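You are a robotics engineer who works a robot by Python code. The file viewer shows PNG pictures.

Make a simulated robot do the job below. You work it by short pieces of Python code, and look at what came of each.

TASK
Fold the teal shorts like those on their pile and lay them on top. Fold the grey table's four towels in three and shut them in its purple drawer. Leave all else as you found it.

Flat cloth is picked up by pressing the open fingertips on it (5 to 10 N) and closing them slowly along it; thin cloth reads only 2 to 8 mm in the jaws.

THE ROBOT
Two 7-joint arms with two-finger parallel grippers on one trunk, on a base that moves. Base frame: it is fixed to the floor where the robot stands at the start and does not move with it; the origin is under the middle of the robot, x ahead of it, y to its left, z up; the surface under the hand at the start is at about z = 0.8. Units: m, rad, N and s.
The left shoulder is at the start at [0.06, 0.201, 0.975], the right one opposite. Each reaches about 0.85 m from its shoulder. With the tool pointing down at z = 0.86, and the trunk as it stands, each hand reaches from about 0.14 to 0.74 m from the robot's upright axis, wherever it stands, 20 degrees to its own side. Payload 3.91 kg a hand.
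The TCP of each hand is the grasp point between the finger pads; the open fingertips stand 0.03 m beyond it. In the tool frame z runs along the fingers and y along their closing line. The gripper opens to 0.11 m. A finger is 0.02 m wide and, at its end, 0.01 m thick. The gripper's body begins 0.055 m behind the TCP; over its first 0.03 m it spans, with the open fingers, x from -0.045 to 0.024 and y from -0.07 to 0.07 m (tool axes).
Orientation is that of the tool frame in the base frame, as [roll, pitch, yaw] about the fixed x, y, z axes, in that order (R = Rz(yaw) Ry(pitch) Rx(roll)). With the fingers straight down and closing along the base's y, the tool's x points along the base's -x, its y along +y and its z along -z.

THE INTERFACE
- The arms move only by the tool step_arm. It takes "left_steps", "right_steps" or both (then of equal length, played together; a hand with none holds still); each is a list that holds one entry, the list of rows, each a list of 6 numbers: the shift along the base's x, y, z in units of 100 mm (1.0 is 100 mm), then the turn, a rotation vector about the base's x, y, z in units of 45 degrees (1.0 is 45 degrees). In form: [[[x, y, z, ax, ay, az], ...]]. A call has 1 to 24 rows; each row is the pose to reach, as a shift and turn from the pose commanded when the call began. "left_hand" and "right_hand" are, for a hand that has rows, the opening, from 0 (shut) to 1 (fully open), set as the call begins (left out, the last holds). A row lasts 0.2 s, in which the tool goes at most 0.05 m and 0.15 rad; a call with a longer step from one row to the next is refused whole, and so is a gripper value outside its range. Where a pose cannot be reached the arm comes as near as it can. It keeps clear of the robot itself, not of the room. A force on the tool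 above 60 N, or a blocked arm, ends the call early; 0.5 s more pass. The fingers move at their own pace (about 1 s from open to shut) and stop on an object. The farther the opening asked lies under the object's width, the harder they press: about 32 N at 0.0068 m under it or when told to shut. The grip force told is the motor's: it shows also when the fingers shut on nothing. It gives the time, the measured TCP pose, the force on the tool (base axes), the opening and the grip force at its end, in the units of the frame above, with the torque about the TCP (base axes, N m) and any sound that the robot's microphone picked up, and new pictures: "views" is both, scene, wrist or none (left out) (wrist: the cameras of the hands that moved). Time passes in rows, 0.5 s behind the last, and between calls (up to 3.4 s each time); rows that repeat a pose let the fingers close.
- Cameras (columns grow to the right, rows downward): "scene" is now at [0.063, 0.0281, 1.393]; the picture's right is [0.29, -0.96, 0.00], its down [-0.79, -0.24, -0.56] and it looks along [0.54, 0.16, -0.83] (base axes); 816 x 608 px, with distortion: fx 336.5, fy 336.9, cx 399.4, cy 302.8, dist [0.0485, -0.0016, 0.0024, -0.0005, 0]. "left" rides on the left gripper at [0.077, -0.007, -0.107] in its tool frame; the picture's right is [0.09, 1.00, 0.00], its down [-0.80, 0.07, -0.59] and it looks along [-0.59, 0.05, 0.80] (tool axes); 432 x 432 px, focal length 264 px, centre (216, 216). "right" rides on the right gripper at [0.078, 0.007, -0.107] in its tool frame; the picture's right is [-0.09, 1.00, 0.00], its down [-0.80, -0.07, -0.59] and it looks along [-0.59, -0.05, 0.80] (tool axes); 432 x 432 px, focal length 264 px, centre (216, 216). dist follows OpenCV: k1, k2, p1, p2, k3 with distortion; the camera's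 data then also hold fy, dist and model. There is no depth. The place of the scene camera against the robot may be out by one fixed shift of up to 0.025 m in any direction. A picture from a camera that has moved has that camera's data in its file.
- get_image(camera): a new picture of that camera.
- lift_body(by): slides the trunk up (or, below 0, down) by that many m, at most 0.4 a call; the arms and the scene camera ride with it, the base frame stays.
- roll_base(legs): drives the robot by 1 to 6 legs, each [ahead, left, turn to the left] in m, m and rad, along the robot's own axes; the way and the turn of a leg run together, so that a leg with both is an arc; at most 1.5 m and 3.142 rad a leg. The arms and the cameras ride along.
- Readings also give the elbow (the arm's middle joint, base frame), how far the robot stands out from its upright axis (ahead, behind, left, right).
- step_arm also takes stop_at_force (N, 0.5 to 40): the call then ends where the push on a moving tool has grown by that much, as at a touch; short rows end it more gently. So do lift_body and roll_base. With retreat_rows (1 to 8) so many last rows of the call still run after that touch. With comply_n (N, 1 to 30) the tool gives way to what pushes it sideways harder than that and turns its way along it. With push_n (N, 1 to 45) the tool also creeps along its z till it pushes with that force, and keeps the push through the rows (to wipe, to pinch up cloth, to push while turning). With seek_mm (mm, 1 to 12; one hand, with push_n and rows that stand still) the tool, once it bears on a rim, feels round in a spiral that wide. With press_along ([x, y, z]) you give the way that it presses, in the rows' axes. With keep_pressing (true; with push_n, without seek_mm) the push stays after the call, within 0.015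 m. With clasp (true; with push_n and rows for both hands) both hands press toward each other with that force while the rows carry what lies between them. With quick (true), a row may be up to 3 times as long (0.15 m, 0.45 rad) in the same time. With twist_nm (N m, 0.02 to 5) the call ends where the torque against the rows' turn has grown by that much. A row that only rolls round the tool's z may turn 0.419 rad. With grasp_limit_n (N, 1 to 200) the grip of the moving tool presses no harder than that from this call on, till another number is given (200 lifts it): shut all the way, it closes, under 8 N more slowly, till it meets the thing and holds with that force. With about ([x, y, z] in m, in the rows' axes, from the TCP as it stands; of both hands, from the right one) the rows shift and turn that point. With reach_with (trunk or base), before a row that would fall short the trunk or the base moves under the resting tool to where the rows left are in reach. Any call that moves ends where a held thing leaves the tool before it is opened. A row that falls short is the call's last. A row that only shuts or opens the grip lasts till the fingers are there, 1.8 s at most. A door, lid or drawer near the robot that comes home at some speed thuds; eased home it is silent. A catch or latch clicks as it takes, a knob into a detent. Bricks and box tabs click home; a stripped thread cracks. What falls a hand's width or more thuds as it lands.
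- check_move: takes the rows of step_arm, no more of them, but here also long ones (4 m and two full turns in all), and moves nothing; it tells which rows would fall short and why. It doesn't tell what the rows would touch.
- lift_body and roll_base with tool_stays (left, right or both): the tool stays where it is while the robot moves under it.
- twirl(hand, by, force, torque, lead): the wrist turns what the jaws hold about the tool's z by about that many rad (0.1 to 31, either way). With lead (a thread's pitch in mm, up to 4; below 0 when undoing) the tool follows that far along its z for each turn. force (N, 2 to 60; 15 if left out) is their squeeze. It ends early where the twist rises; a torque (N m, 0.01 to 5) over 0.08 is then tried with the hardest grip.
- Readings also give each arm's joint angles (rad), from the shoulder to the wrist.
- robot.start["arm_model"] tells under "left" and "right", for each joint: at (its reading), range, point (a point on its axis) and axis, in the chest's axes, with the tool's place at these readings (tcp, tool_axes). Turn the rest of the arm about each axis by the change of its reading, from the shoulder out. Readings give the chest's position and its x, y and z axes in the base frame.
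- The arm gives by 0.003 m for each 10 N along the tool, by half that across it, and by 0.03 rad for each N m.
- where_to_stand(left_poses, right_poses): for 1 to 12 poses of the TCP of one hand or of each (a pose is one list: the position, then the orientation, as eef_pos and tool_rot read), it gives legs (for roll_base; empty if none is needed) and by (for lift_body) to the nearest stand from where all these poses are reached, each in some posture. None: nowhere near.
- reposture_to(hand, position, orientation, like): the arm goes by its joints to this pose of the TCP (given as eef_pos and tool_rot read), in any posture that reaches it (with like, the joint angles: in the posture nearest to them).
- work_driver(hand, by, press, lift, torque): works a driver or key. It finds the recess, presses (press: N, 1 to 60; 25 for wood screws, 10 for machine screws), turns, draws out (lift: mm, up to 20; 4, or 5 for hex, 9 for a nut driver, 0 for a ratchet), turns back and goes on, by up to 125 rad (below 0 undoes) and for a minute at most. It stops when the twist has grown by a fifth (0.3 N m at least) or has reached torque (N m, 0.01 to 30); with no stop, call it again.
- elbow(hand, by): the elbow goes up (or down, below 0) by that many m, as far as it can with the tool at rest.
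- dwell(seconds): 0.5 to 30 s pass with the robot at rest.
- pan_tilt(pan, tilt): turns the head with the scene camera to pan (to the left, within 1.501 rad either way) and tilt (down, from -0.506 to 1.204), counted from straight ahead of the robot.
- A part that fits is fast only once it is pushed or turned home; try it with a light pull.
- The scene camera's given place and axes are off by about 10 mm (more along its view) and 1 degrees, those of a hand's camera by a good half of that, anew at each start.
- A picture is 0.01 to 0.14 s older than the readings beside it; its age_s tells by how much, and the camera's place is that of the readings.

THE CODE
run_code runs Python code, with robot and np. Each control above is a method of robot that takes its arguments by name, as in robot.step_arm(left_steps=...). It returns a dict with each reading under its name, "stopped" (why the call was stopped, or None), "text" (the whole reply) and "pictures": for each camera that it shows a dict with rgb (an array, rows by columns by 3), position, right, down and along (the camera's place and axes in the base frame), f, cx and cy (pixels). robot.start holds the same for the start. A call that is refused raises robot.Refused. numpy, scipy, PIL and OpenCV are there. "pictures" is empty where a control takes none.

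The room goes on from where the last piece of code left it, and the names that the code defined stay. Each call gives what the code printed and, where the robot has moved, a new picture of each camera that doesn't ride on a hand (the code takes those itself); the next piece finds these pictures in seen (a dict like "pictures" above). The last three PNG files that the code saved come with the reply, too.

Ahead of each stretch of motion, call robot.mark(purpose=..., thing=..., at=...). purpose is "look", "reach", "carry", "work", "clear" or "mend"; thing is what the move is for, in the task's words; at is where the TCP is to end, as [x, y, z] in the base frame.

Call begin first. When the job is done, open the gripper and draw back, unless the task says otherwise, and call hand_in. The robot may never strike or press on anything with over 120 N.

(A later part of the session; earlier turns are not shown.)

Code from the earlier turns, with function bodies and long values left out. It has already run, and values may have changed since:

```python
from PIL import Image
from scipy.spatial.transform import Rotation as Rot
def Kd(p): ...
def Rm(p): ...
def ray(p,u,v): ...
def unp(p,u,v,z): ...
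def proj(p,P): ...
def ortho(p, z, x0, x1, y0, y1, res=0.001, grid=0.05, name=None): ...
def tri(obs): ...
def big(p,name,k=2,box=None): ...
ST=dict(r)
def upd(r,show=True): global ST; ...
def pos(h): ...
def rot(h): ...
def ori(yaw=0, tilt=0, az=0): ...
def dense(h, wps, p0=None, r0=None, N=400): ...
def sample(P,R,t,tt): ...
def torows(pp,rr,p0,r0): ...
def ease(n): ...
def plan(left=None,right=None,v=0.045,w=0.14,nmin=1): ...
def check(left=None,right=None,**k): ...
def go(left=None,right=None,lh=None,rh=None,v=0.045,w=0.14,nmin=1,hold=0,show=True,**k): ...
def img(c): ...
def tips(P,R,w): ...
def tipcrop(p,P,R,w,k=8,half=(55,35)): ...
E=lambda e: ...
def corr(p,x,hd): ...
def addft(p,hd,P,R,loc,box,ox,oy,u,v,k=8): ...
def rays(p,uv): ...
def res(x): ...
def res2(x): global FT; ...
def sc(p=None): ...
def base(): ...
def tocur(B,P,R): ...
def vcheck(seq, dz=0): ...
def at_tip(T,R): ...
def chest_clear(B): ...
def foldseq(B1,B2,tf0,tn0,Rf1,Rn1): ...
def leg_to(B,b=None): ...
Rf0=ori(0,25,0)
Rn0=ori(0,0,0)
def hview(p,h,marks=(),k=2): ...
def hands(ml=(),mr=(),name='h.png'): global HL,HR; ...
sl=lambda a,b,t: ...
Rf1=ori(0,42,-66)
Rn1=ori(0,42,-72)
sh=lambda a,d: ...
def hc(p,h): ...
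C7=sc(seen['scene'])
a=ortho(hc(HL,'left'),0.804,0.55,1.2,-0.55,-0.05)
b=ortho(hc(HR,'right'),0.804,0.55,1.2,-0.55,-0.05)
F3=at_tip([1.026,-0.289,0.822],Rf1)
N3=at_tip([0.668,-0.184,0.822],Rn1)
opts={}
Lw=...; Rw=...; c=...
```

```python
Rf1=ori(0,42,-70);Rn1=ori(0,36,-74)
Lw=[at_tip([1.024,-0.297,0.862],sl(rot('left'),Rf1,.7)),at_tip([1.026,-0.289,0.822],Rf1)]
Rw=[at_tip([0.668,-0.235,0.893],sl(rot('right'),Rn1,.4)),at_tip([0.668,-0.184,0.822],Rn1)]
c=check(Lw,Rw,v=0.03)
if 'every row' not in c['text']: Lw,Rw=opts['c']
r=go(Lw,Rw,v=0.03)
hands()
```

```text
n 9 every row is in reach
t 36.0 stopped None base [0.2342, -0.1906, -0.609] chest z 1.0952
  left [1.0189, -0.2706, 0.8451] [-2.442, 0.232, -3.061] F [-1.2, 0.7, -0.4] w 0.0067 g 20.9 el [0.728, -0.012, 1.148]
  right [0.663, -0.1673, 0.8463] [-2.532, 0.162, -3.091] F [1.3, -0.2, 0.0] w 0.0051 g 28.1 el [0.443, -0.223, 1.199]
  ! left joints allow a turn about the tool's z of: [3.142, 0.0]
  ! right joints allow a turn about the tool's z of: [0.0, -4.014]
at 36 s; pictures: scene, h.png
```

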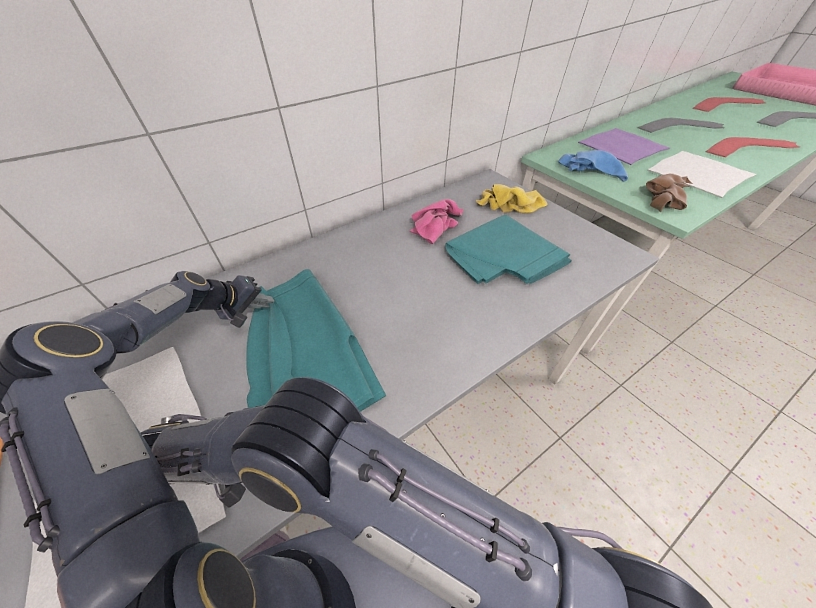

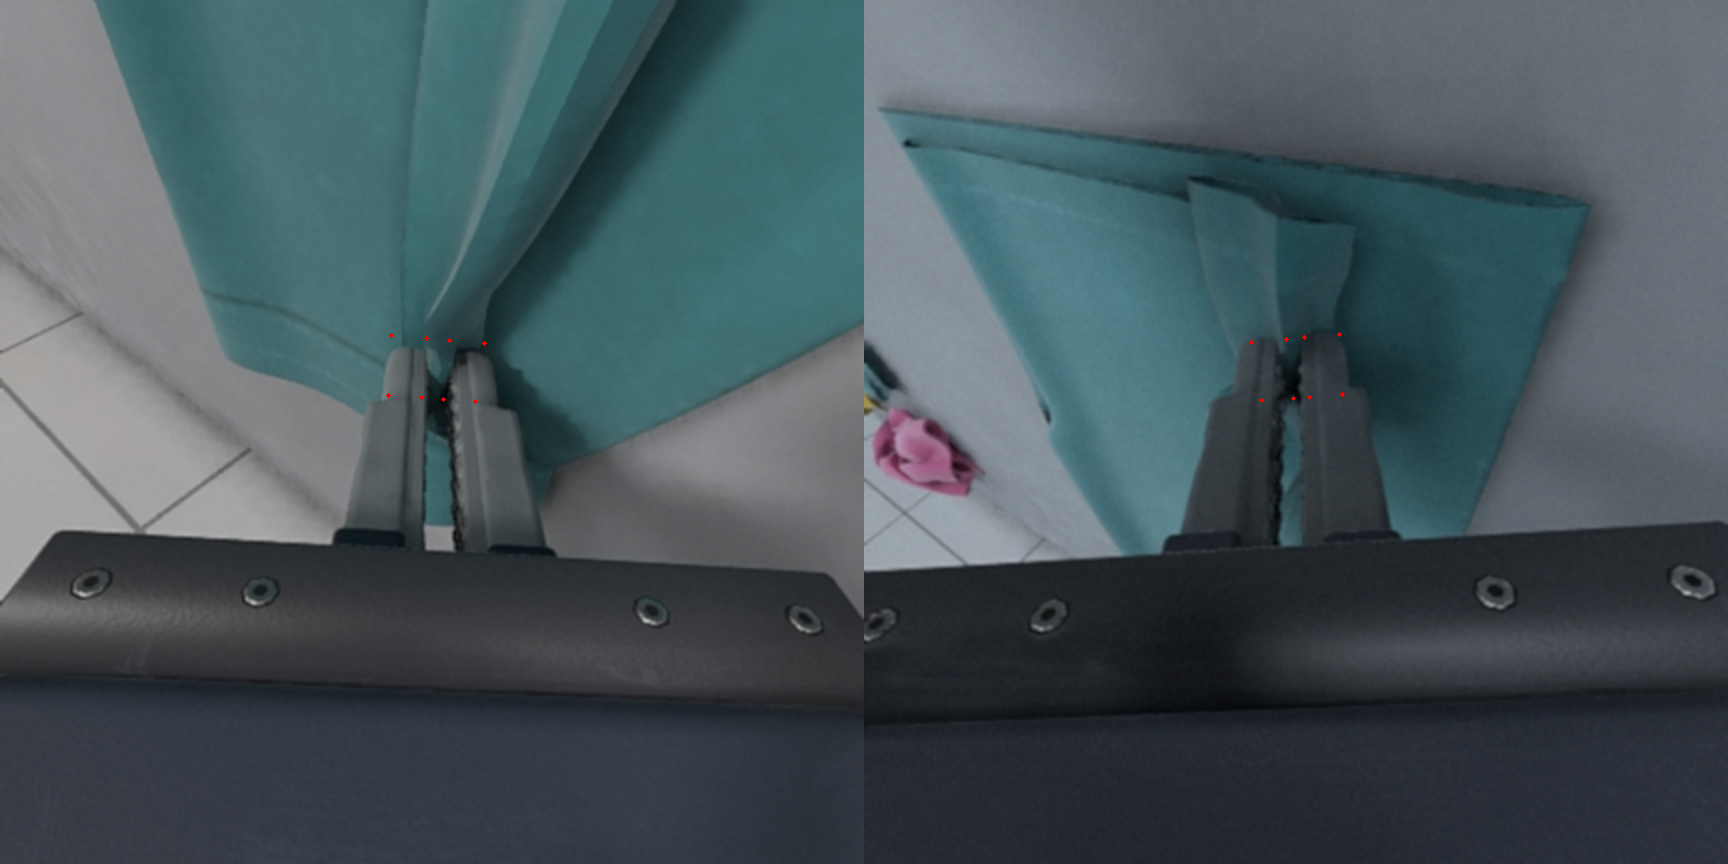

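```python
C8=sc(seen['scene'])
a=ortho(hc(HL,'left'),0.808,0.55,1.2,-0.55,-0.05)
b=ortho(hc(HR,'right'),0.808,0.55,1.2,-0.55,-0.05)
c=ortho(C8,0.808,0.55,1.2,-0.55,-0.05)
Image.fromarray(np.hstack([a,b,c])).save('o.png')
big(C8,'a.png',6,(200,250,400,420))
```

```text
at 36 s; pictures: o.png, a.png
```

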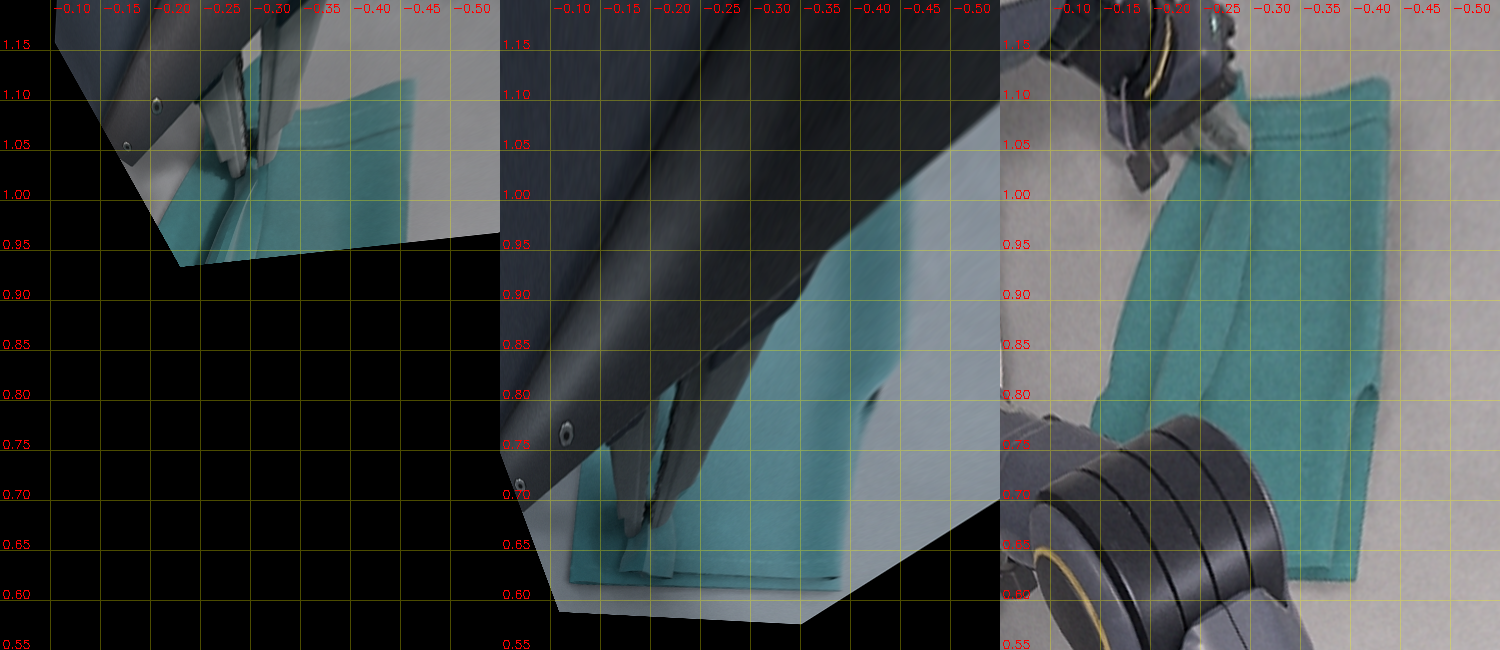

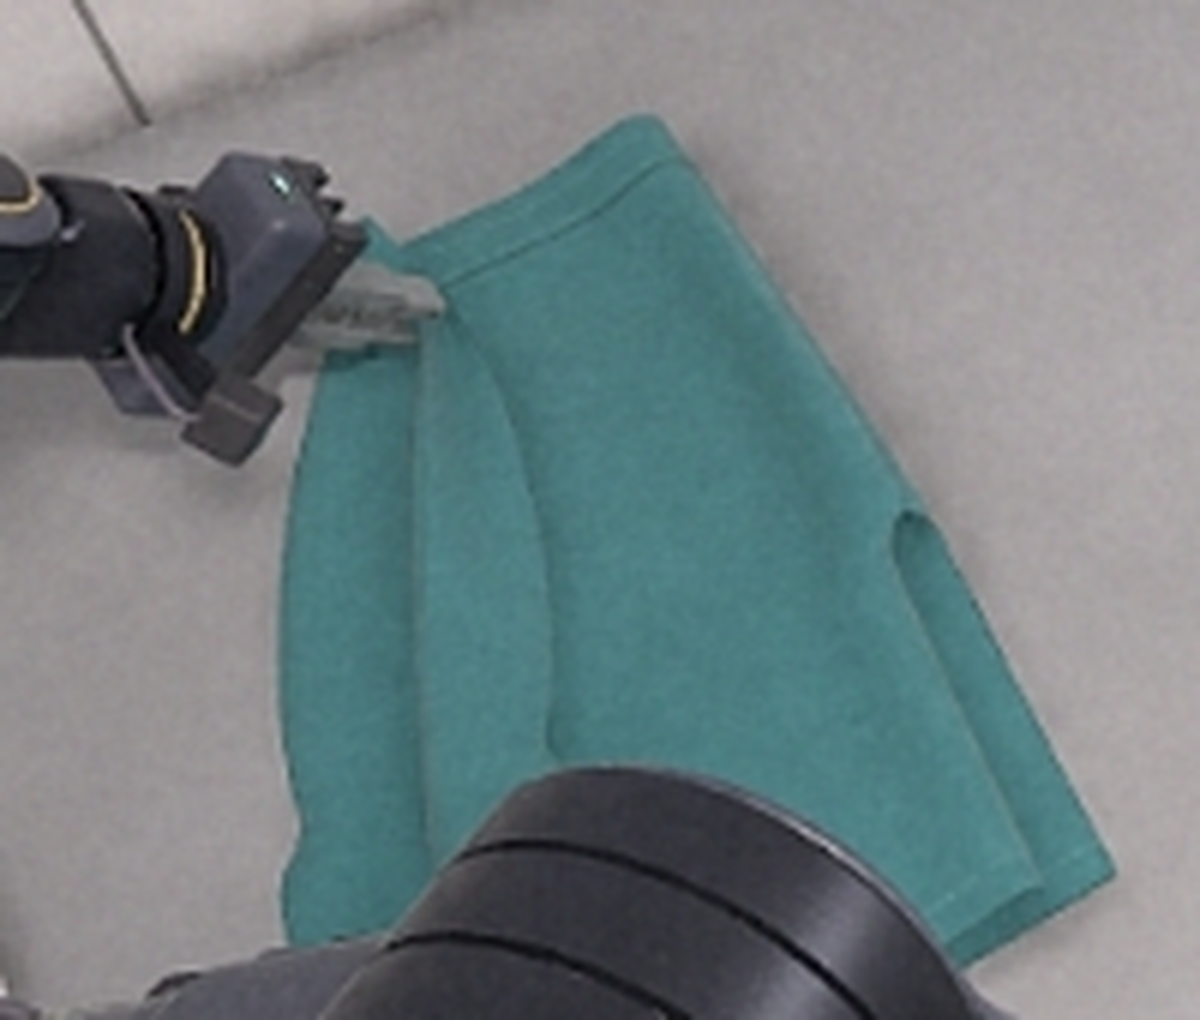

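```python
r=go([(pos('left')+[-0.008,-0.002,0.002],None)],[(pos('right')+[-0.013,-0.016,0.002],None)],nmin=2)
robot.mark(purpose='clear',thing='the teal shorts',at=list(map(float,pos('right')+[0,0.01,0.01])))
r=go([(pos('left')+[0,0.006,0.008],None)],[(pos('right')+[0,0.006,0.008],None)],lh=0.4,rh=0.4,nmin=4)
hands()
C9=sc();big(C9,'a.png',6,(200,250,400,420))
```

```text
t 36.8 stopped None base [0.2342, -0.1906, -0.609] chest z 1.095
  left [1.0107, -0.272, 0.8462] [-2.443, 0.232, -3.06] F [-0.5, 0.0, -0.8] w 0.0067 g 20.6 el [0.726, -0.008, 1.155]
  right [0.6501, -0.1837, 0.8482] [-2.532, 0.162, -3.089] F [2.0, 0.0, 0.0] w 0.0051 g 27.2 el [0.44, -0.231, 1.217]
  ! left joints allow a turn about the tool's z of: [3.316, -1.745]
  ! right joints allow a turn about the tool's z of: [1.047, -4.189]
t 38.4 stopped None base [0.2342, -0.1906, -0.609] chest z 1.095
  left [1.0109, -0.2653, 0.8547] [-2.443, 0.23, -3.06] F [0.5, 0.1, -0.7] w 0.0438 g 0.1 el [0.724, -0.003, 1.162]
  right [0.6501, -0.1778, 0.8564] [-2.532, 0.161, -3.091] F [-0.1, 0.1, -0.5] w 0.0442 g 0.1 el [0.438, -0.23, 1.22]
  ! left joints allow a turn about the tool's z of: [3.316, -1.047]
  ! right joints allow a turn about the tool's z of: [0.698, -4.189]
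at 38 s; pictures: scene, h.png, a.png
```

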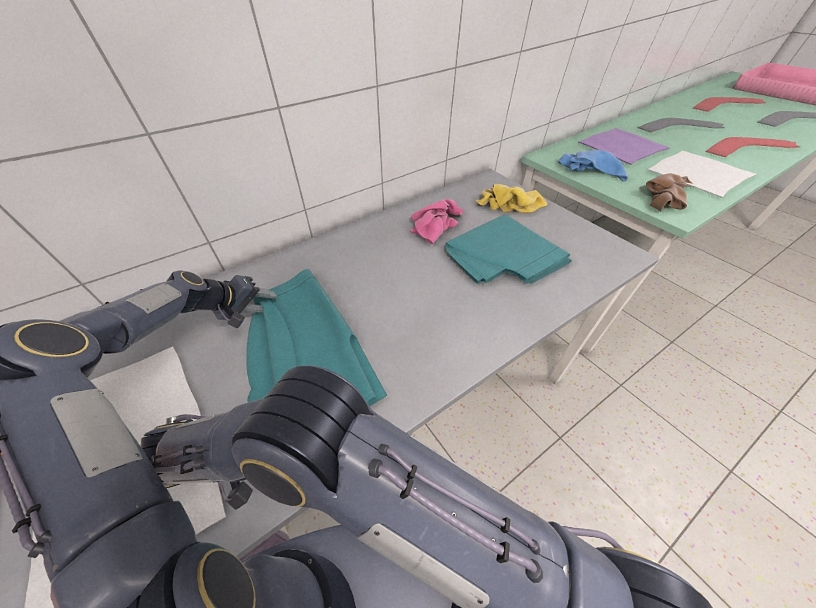

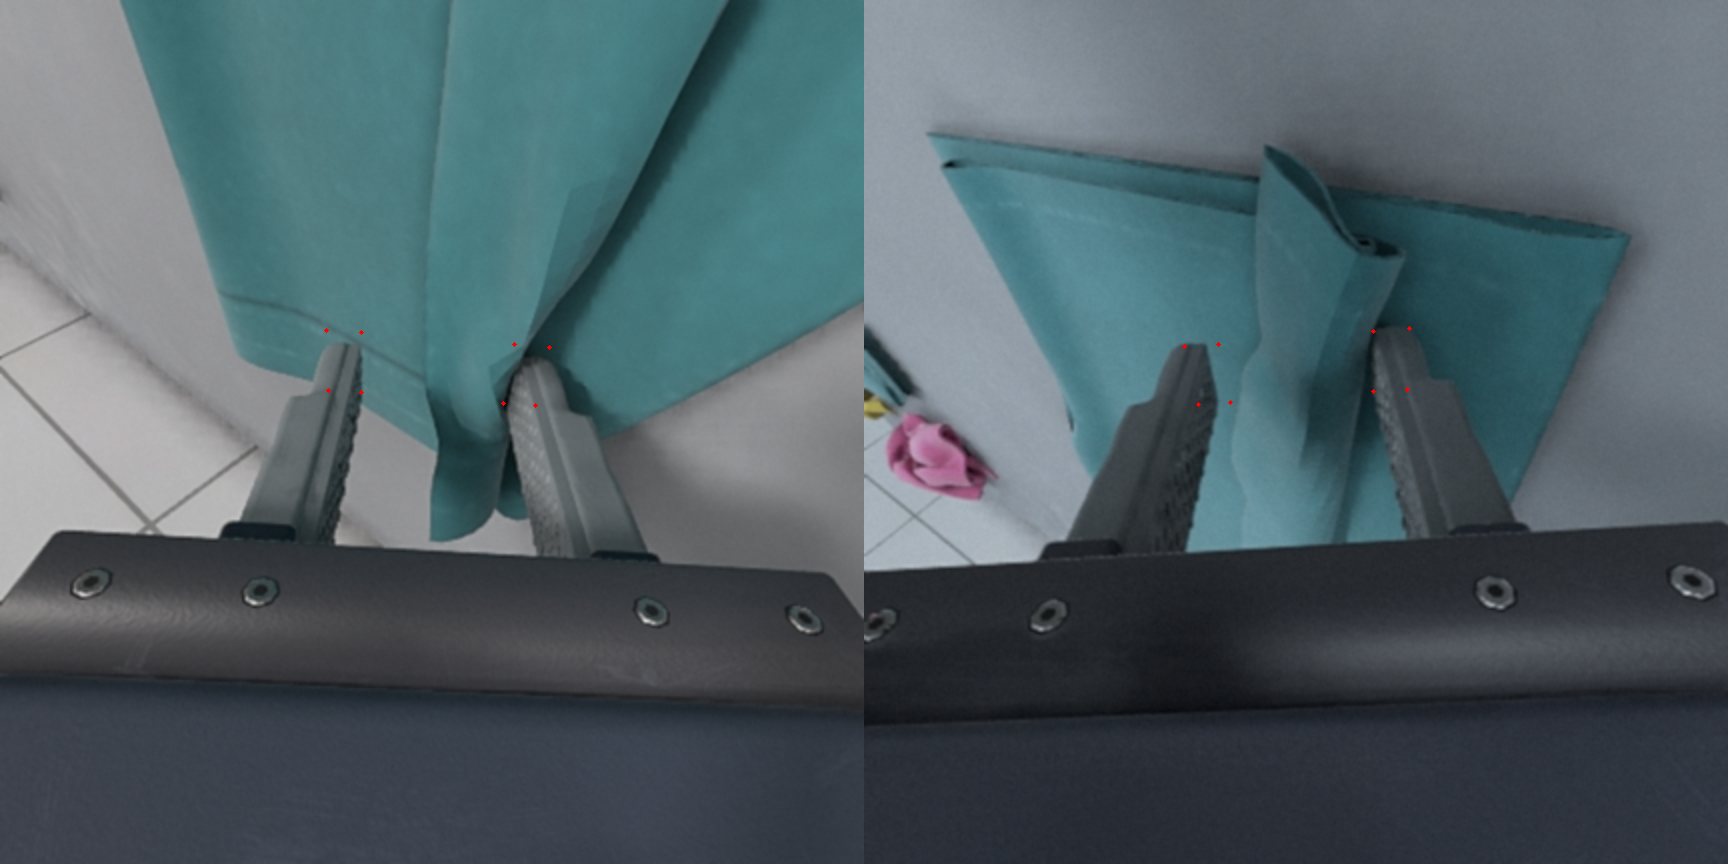

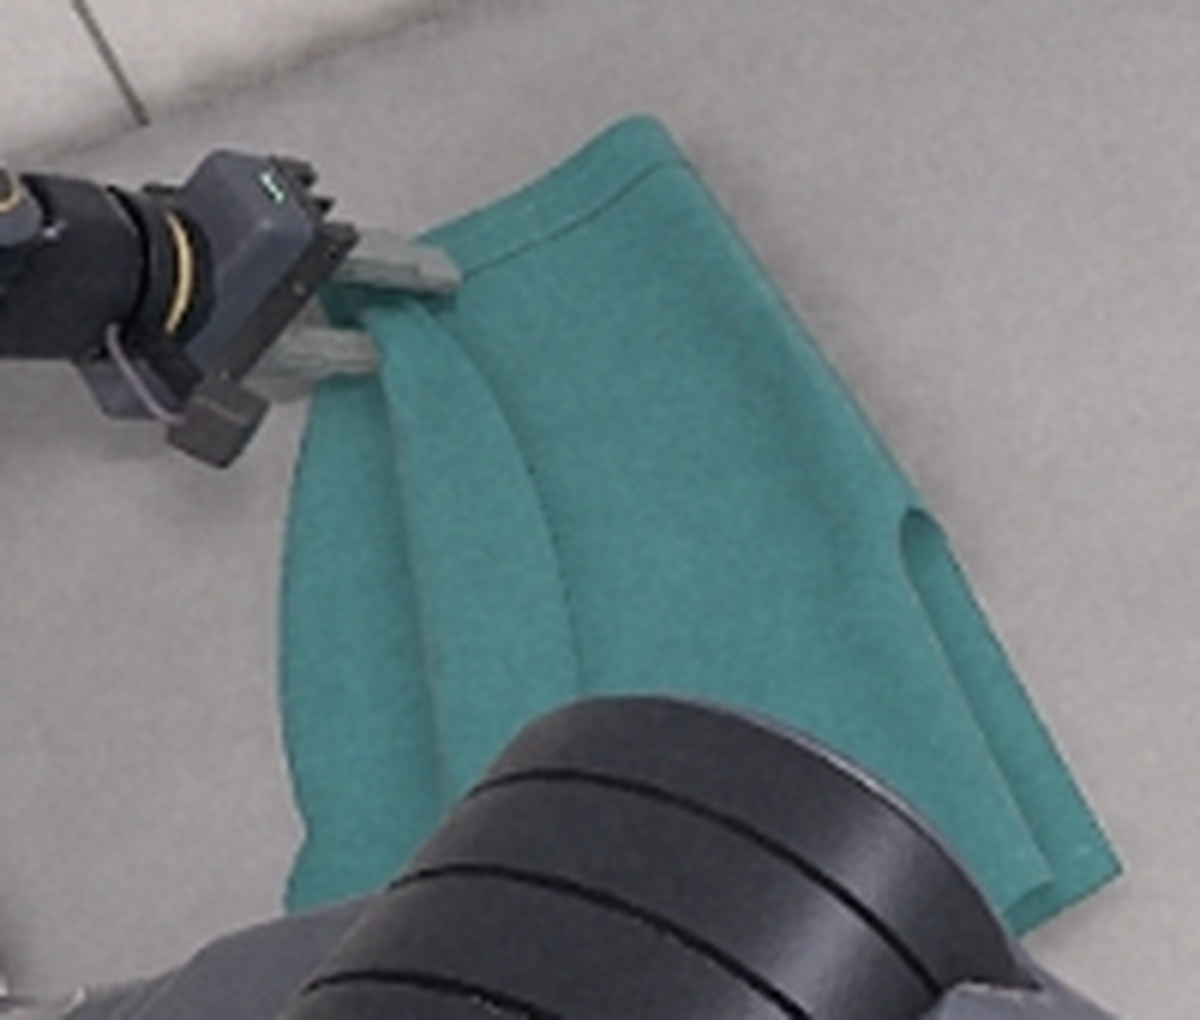

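```python
def at_pt(Q,R,loc): return (np.array(Q,float)-R.apply(loc),R)
def oxy(tx,ty,yaw=0):
    # lean tx deg toward +x, ty deg toward +y
    return ori(yaw,np.hypot(tx,ty),np.degrees(np.arctan2(ty,tx)))
w=0.07; loc=[0,-w/2,0.03]
Rw=[at_pt([0.668,-0.25,0.842],oxy(10,-12),loc),at_pt([0.69,-0.255,0.815],oxy(10,12),loc),at_pt([0.72,-0.165,0.817],oxy(15,25),loc),at_pt([0.73,-0.125,0.85],oxy(15,30),loc)]
c=check(right=Rw,v=0.03)
if 'every row' in c['text']:
    robot.mark(purpose='work',thing='the teal shorts',at=list(map(float,Rw[-1][0])))
    go(right=Rw,rh=w/0.11,v=0.03)
    hands()
```

```text
n 20 every row is in reach
t 42.8 stopped None base [0.2342, -0.1907, -0.609] chest z 1.0962
  left [1.0108, -0.2658, 0.8545] [-2.443, 0.23, -3.06] F [0.6, 0.3, -0.6] w 0.0438 g 0.1 el [0.724, -0.003, 1.162]
  right [0.7202, -0.1087, 0.8928] [2.609, 0.251, 3.074] F [-0.1, 0.1, -0.1] w 0.0701 g 0.1 el [0.485, -0.417, 1.212]
  ! right joints allow a turn about the tool's z of: [3.316, -3.84]
at 43 s; pictures: scene, h.png
```

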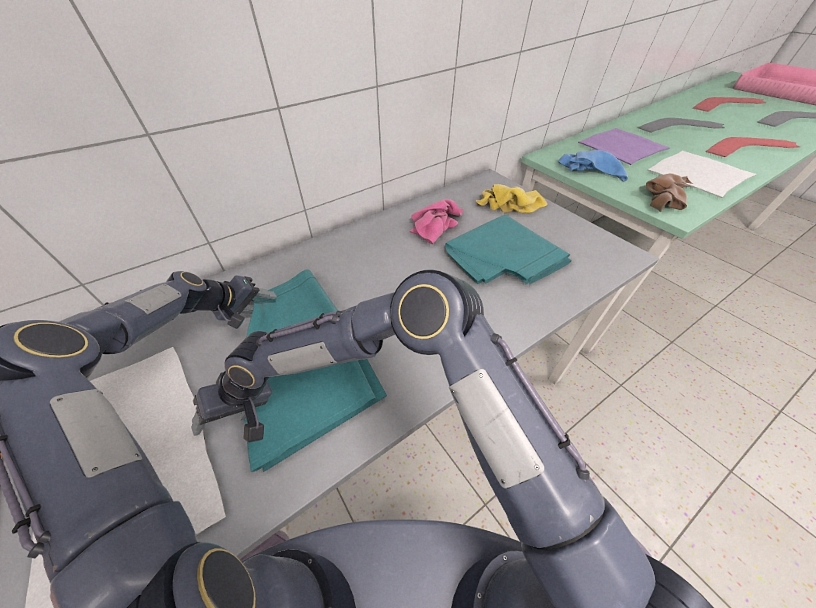

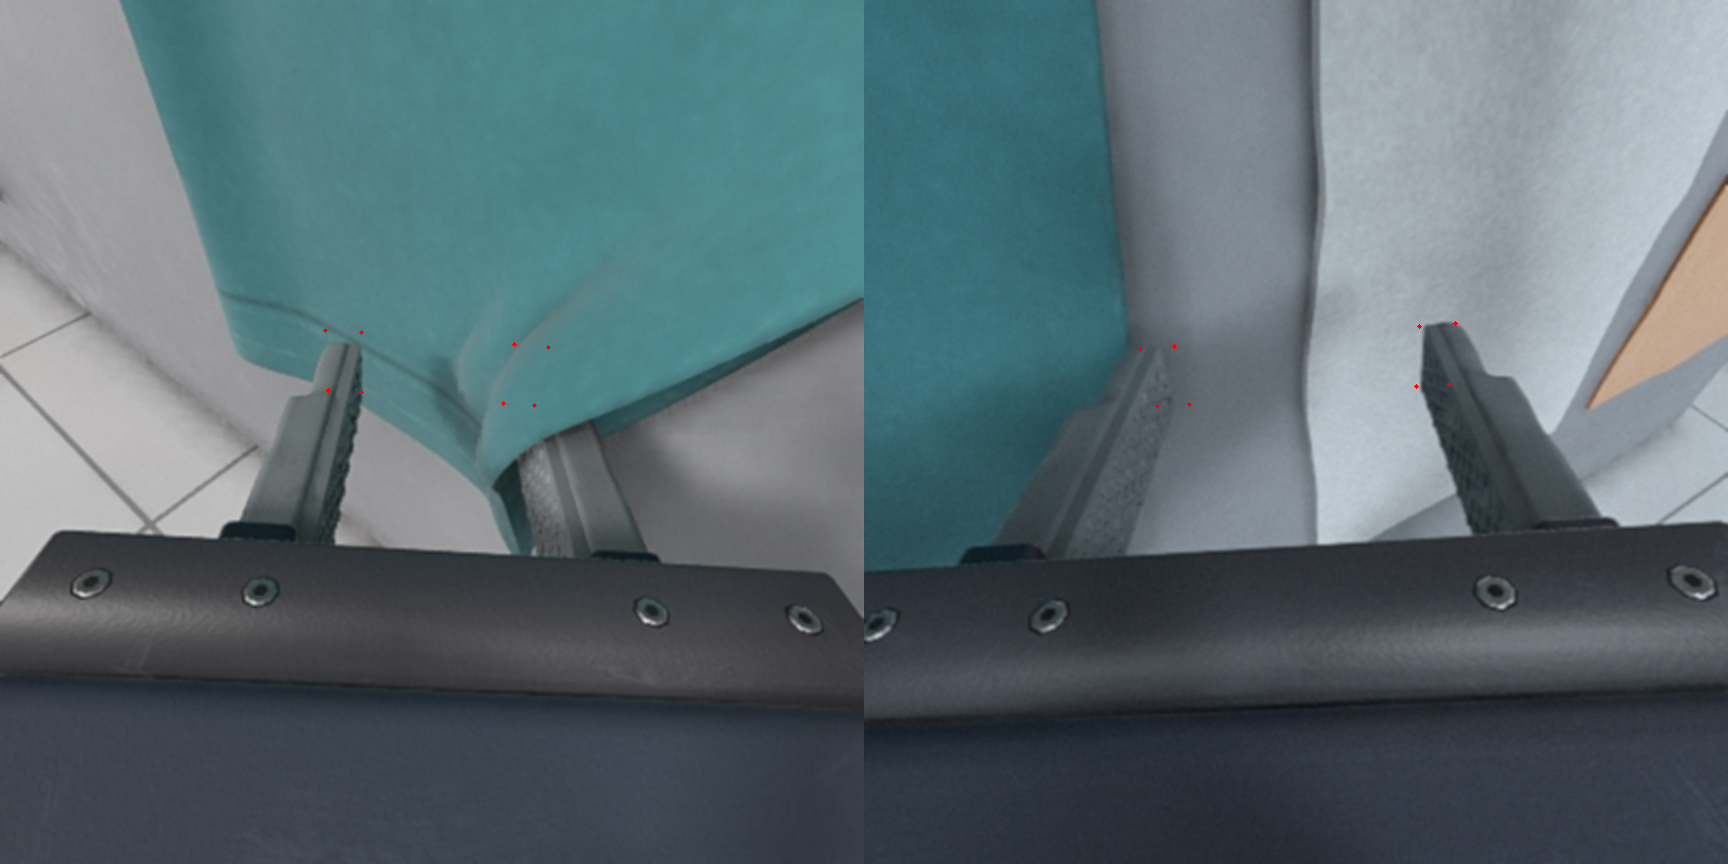

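```python
robot.mark(purpose='clear',thing='the teal shorts',at=[0.72,0.0,0.97])
hd=np.degrees(base()[2])
Lw=[(pos('left')+[-0.003,0.06,0.006],None),(pos('left')+[-0.06,0.14,0.06],oxy(15,-25)),([0.74,0.02,0.975],ori(-10))]
Rw=[(pos('right')+[-0.02,-0.02,0.04],oxy(12,22)),([0.58,-0.32,0.975],oxy(5,10,-10)),([0.36,-0.62,0.975],ori(hd))]
c=check(Lw,Rw)
if 'every row' in c['text']:
    go(Lw,Rw)
    C9=sc(); ortho(C9,0.808,0.5,1.2,-0.6,0.0,res=0.0007,name='o.png')
```

```text
n 18 every row is in reach
t 47.8 stopped None base [0.2342, -0.1906, -0.609] chest z 1.0952
  left [0.7394, 0.0194, 0.9756] [-3.142, 0.005, 2.967] F [0.7, 0.3, 0.0] w 0.0438 g 0.0 el [0.512, 0.045, 1.396]
  right [0.3602, -0.62, 0.975] [3.14, 0.0, 2.532] F [-0.1, 0.0, -0.3] w 0.0701 g 0.0 el [0.149, -0.541, 1.398]
  ! left joints allow a turn about the tool's z of: [2.967, -3.142]
  ! right joints allow a turn about the tool's z of: [4.363, -3.84]
at 48 s; pictures: scene, o.png
```

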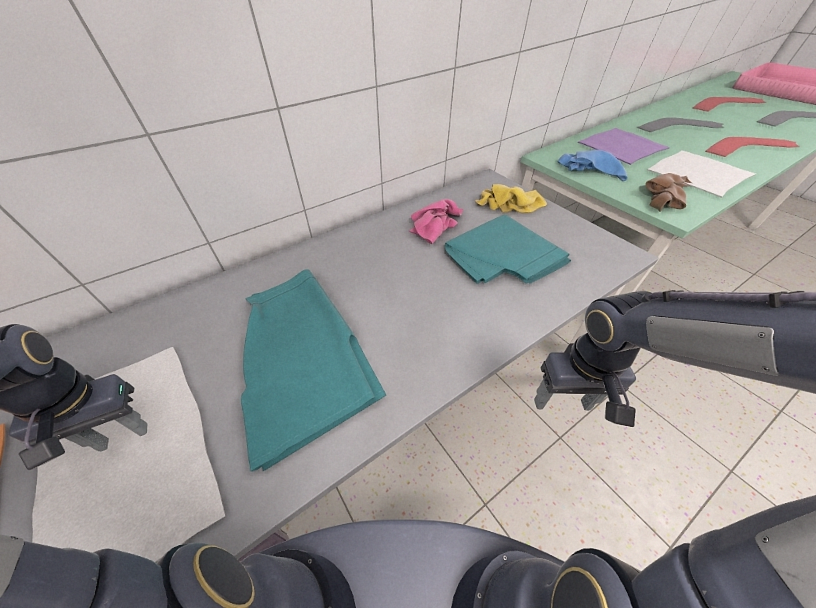

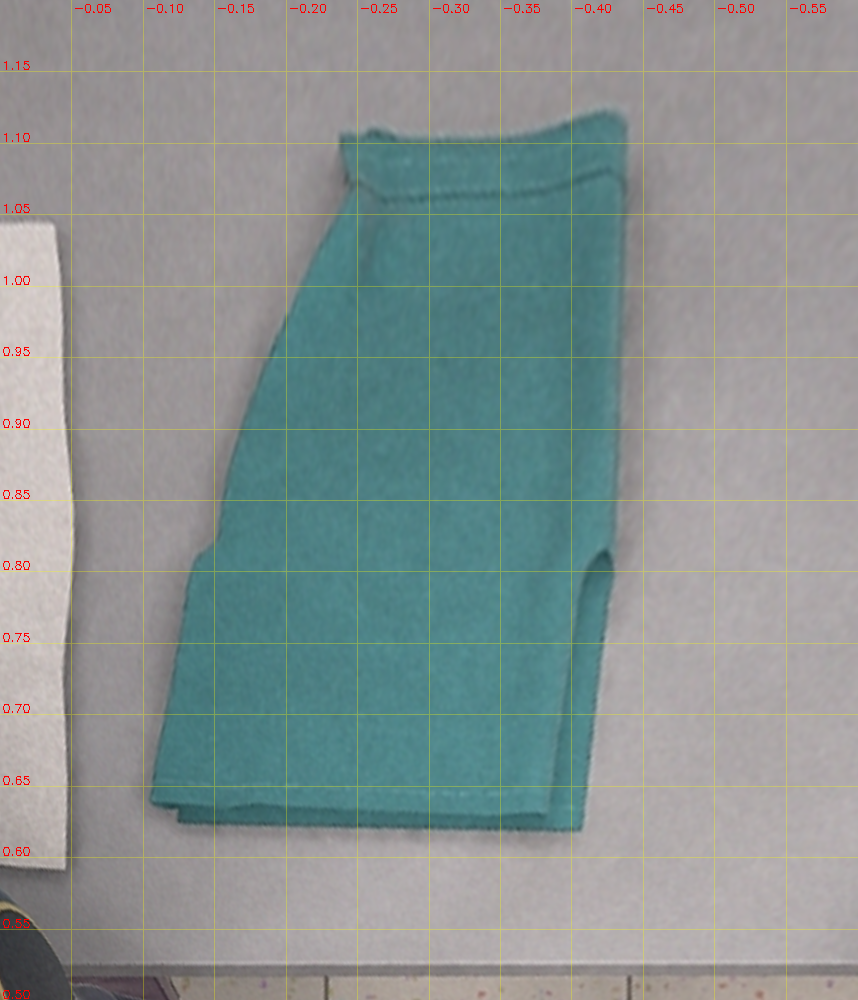

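```python
import re
def relpose(P,R):
    b=base(); Z=Rot.from_euler('z',b[2]); return Z.apply(P)+[b[0],b[1],0], Z*R
def row_for(h,P,R): return list(map(float,np.r_[(np.array(P)-pos(h))/0.1,(R*rot(h).inv()).as_rotvec()/(np.pi/4)]))
for z in(0.93,0.88,0.83,0.78,0.73,0.68):
    R=ori(0,45,150)
    xs=np.arange(0.30,0.07,-0.01)
    rows=[row_for('right',*relpose([x,-0.08,z],R)) for x in xs]
    c=robot.check_move(right_steps=[rows])
    m=re.search(r'row (\d+): ([^;]*)',c['text'])
    print(z, (round(xs[int(m.group(1))-1],2),m.group(2)) if m else c['text'])
```

```text
0.93 (np.float64(0.21), "the arm would meet the robot's body")
0.88 (np.float64(0.21), "the arm would meet the robot's body")
0.83 (np.float64(0.18), "the arm would meet the robot's body")
0.78 (np.float64(0.18), "the arm would meet the robot's body")
0.73 (np.float64(0.18), "the arm would meet the robot's body")
0.68 (np.float64(0.08), "the arm would meet the robot's body")
at 48 s; pictures: scene
```

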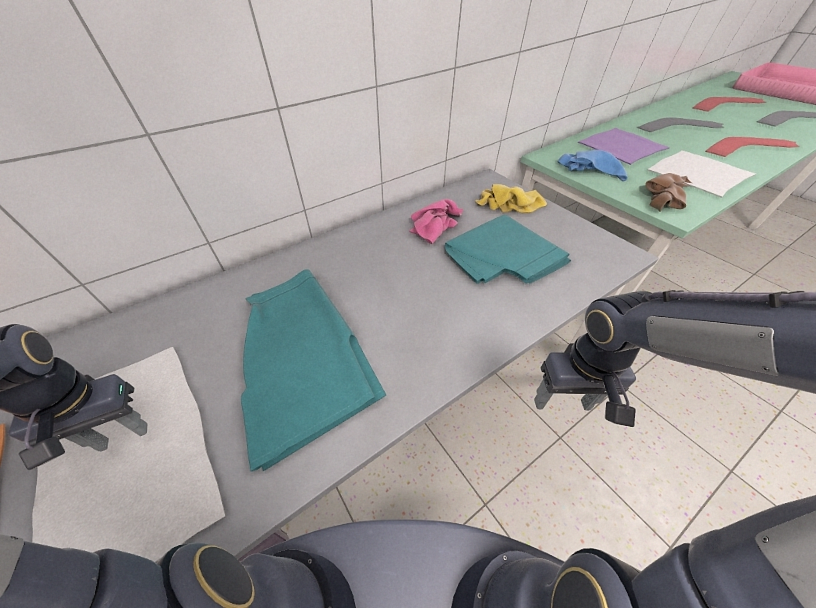

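```python
def probe(h,pts,R):
    rows=[row_for(h,*relpose(p,R)) for p in pts]
    c=robot.check_move(**{h+'_steps':[rows]})
    m=re.search(r'row (\d+): ([^;]*)',c['text'])
    return (np.round(pts[int(m.group(1))-1],3),m.group(2),int(m.group(1))) if m else c['text']
for R,nm in[(ori(0,60,180),'60 back'),(ori(0,75,150),'75'),(ori(-90,80,170),'80'),(ori(0,85,120),'85')]:
  for z in(0.86,0.82,0.79,0.76,0.73,0.70):
    pts=[[x,-0.08,z] for x in np.arange(0.30,0.07,-0.01)]
    print(nm,z,probe('right',pts,R))
```

```text
60 back 0.86 (array([ 0.21, -0.08,  0.86]), "the arm would meet the robot's body", 10)
60 back 0.82 (array([ 0.15, -0.08,  0.82]), "the arm would meet the robot's body", 16)
60 back 0.79 (array([ 0.13, -0.08,  0.79]), "the arm would meet the robot's body", 18)
60 back 0.76 (array([ 0.13, -0.08,  0.76]), "the arm would meet the robot's body", 18)
60 back 0.73 (array([ 0.13, -0.08,  0.73]), "the arm would meet the robot's body", 18)
60 back 0.7 (array([ 0.12, -0.08,  0.7 ]), "the arm would meet the robot's body", 19)
75 0.86 (array([ 0.21, -0.08,  0.86]), "the arm would meet the robot's body", 10)
75 0.82 (array([ 0.18, -0.08,  0.82]), "the arm would meet the robot's body", 13)
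75 0.79 (array([ 0.13, -0.08,  0.79]), "the arm would meet the robot's body", 18)
75 0.76 (array([ 0.13, -0.08,  0.76]), "the arm would meet the robot's body", 18)
75 0.73 (array([ 0.12, -0.08,  0.73]), "the arm would meet the robot's body", 19)
75 0.7 every row is in reach
80 0.86 (array([ 0.22, -0.08,  0.86]), "the arm would meet the robot's body", 9)
80 0.82 (array([ 0.22, -0.08,  0.82]), "the arm would meet the robot's body", 9)
80 0.79 (array([ 0.16, -0.08,  0.79]), "the arm would meet the robot's body", 15)
80 0.76 every row is in reach
80 0.73 every row is in reach
80 0.7 every row is in reach
85 0.86 (array([ 0.2 , -0.08,  0.86]), "the arm would meet the robot's body", 11)
85 0.82 (array([ 0.2 , -0.08,  0.82]), "the arm would meet the robot's body", 11)
85 0.79 (array([ 0.2 , -0.08,  0.79]), "the arm would meet the robot's body", 11)
85 0.76 every row is in reach
85 0.73 every row is in reach
85 0.7 every row is in reach
at 48 s; pictures: scene
```

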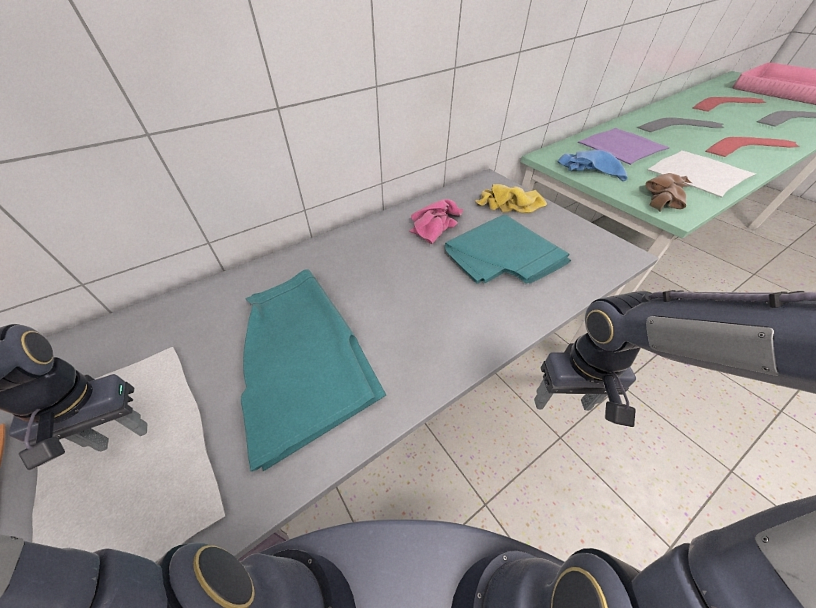

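```python
for R,nm in[(ori(-90,80,170),'80'),(ori(0,85,120),'85')]:
  for y in(-0.08,0.0):
    for z in(0.75,0.70):
        pts=[[x,y,z] for x in np.arange(0.30,-0.05,-0.015)]
        print(nm,y,z,probe('right',pts,R))
R=ori(0,85,120)
print(probe('right',[[0.3,-0.08,0.74],[0.2,-0.08,0.74]]+[[0.12,-0.08,z] for z in np.arange(0.74,0.84,0.005)],R))
print(R.as_matrix())
```

```text
80 -0.08 0.75 (array([-0.03, -0.08,  0.75]), "the arm would meet the robot's body", 23)
80 -0.08 0.7 every row is in reach
80 0.0 0.75 (array([-0.045,  0.   ,  0.75 ]), "the arm would meet the robot's body", 24)
80 0.0 0.7 every row is in reach
85 -0.08 0.75 every row is in reach
85 -0.08 0.7 every row is in reach
85 0.0 0.75 every row is in reach
85 0.0 0.7 every row is in reach
(array([ 0.12, -0.08,  0.77]), "the arm would meet the robot's body", 9)
[[-0.77178894  0.39527316 -0.49809735]
 [-0.39527316  0.31536681  0.86272992]
 [ 0.49809735  0.86272992 -0.08715574]]
at 48 s; pictures: scene
```

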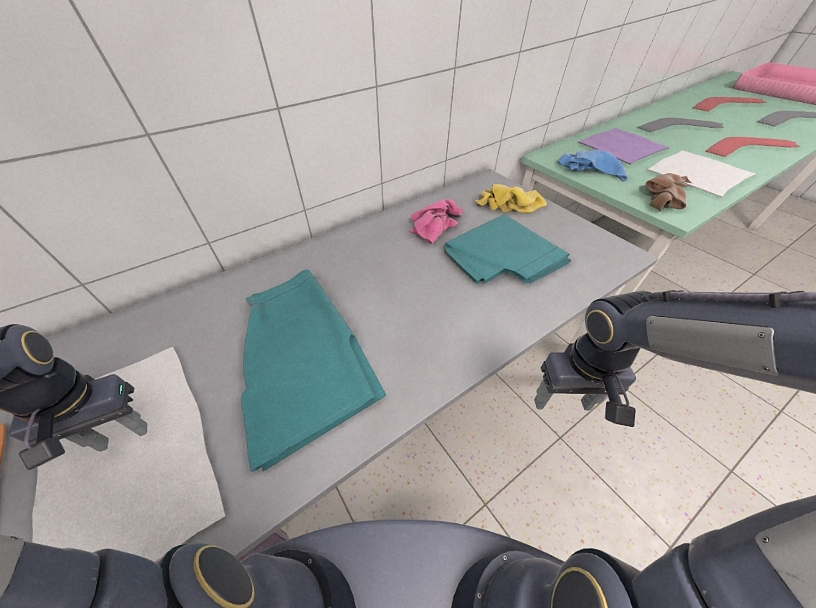

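```python
B1=(0.40,-0.345,0.0);B2=(0.17,-0.345,0.0)
RL0=oxy(0,-14,-90);RR0=oxy(0,14,90)
RL1=Rot.from_euler('y',-42,degrees=True)*RL0;RR1=Rot.from_euler('y',-42,degrees=True)*RR0
print(RL0.as_matrix().round(2),RL1.as_matrix().round(2))
yl,yr=-0.283,-0.398
seq=[(B1,at_tip([0.9,-0.15,0.93],oxy(0,-5,-50)),at_tip([0.9,-0.55,0.93],oxy(0,5,50))),
(B1,at_tip([1.05,yl,0.85],RL0),at_tip([1.05,yr,0.85],RR0)),
(B1,at_tip([1.05,yl,0.805],RL0),at_tip([1.05,yr,0.805],RR0)),
(B1,at_tip([0.95,yl,0.94],sl(RL0,RL1,.35)),at_tip([0.95,yr,0.94],sl(RR0,RR1,.35))),
(B2,at_tip([0.66,yl,0.88],sl(RL0,RL1,.7)),at_tip([0.66,yr,0.88],sl(RR0,RR1,.7))),
(B2,at_tip([0.635,yl,0.83],RL1),at_tip([0.635,yr,0.83],RR1))]
c=vcheck(seq,dz=0.03)
if 'every row' in c['text']:
    robot.mark(purpose='reach',thing='the teal shorts',at=[1.05,yl,0.835])
    upd(robot.lift_body(by=0.03),False)
    r=upd(robot.roll_base(legs=[leg_to(B1)]))
    S10=r['pictures']['scene'];C10=sc(S10); ortho(C10,0.808,0.55,1.2,-0.6,0.0,res=0.0007,name='o.png')
```

```text
[[-0.    1.    0.  ]
 [ 0.97  0.   -0.24]
 [-0.24  0.   -0.97]] [[ 0.16  0.74  0.65]
 [ 0.97  0.   -0.24]
 [-0.18  0.67 -0.72]]
every row is in reach
t 51.0 stopped None base [0.4058, -0.3423, 0.007] chest z 1.1248
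  left [0.6964, 0.1176, 1.0061] [-3.14, 0.005, -2.703] F [0.3, 0.7, 0.4] w 0.0438 g 0.0 el [0.495, 0.008, 1.425]
  right [0.7529, -0.6236, 1.0058] [3.14, 0.002, -3.138] F [0.0, -0.2, 0.0] w 0.0701 g 0.0 el [0.535, -0.682, 1.427]
at 51 s; pictures: scene, o.png
```

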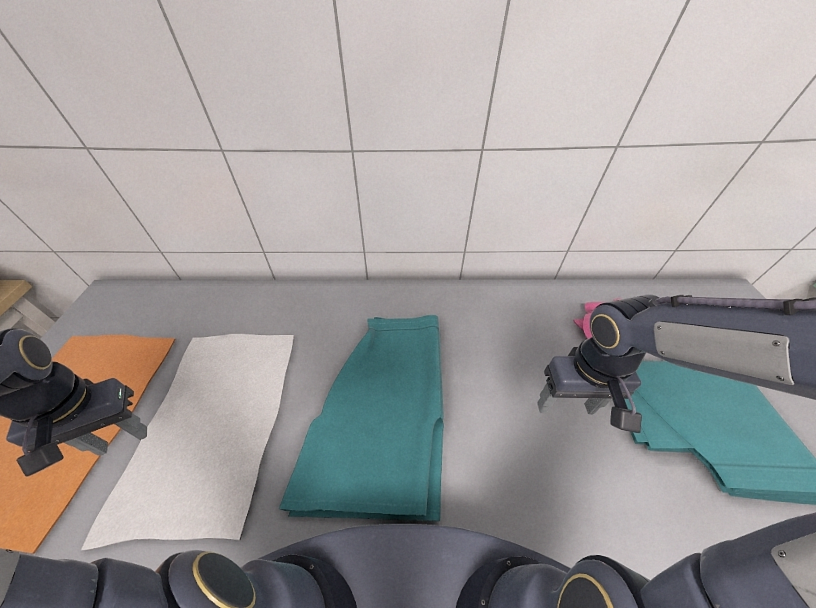

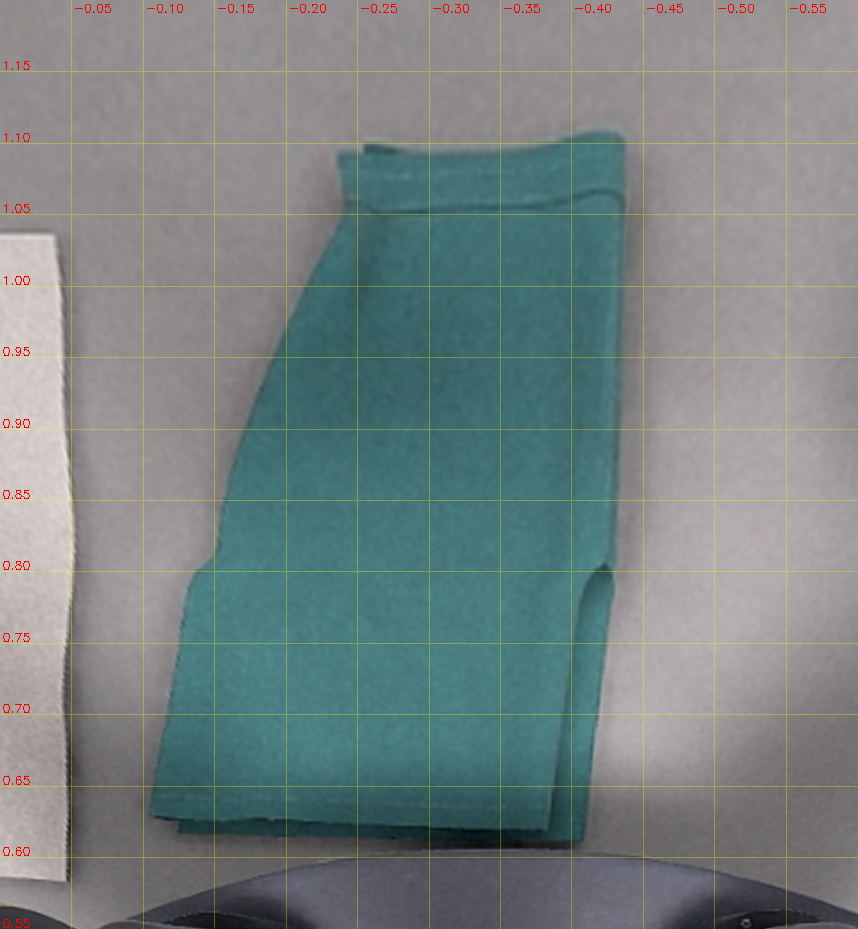

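```python
w=0.055
Lw=[at_tip([0.92,-0.13,0.93],oxy(0,-7,-40)),at_tip([1.045,yl,0.845],RL0)]
Rw=[at_tip([0.94,-0.51,0.93],oxy(0,7,55)),at_tip([1.045,yr,0.845],RR0)]
c=check(Lw,Rw)
if 'every row' in c['text']:
    go(Lw,Rw,lh=w/0.11,rh=w/0.11)
    hands([[1.05+d,yl,0.808] for d in(-.0325,.0325)],[[1.05+d,yr,0.808] for d in(-.0325,.0325)])
    a=ortho(hc(HL,'left'),0.808,0.9,1.2,-0.5,-0.15,res=0.0005,grid=0.025)
    b=ortho(hc(HR,'right'),0.808,0.9,1.2,-0.5,-0.15,res=0.0005,grid=0.025)
    Image.fromarray(np.hstack([a,b])).save('o.png')
```

```text
n 16 every row is in reach
t 55.1 stopped None base [0.4057, -0.3424, 0.007] chest z 1.1249
  left [1.0468, -0.2763, 0.8732] [3.14, 0.244, 1.571] F [0.3, 0.3, 0.4] w 0.0547 g 0.0 el [0.791, -0.076, 1.18]
  right [1.0465, -0.406, 0.8729] [3.138, 0.241, -1.574] F [-0.2, -0.1, 0.0] w 0.055 g 0.0 el [0.793, -0.602, 1.189]
  ! left joints allow a turn about the tool's z of: [1.92, -4.538]
  ! right joints allow a turn about the tool's z of: [4.538, -1.92]
at 55 s; pictures: scene, h.png, o.png
```

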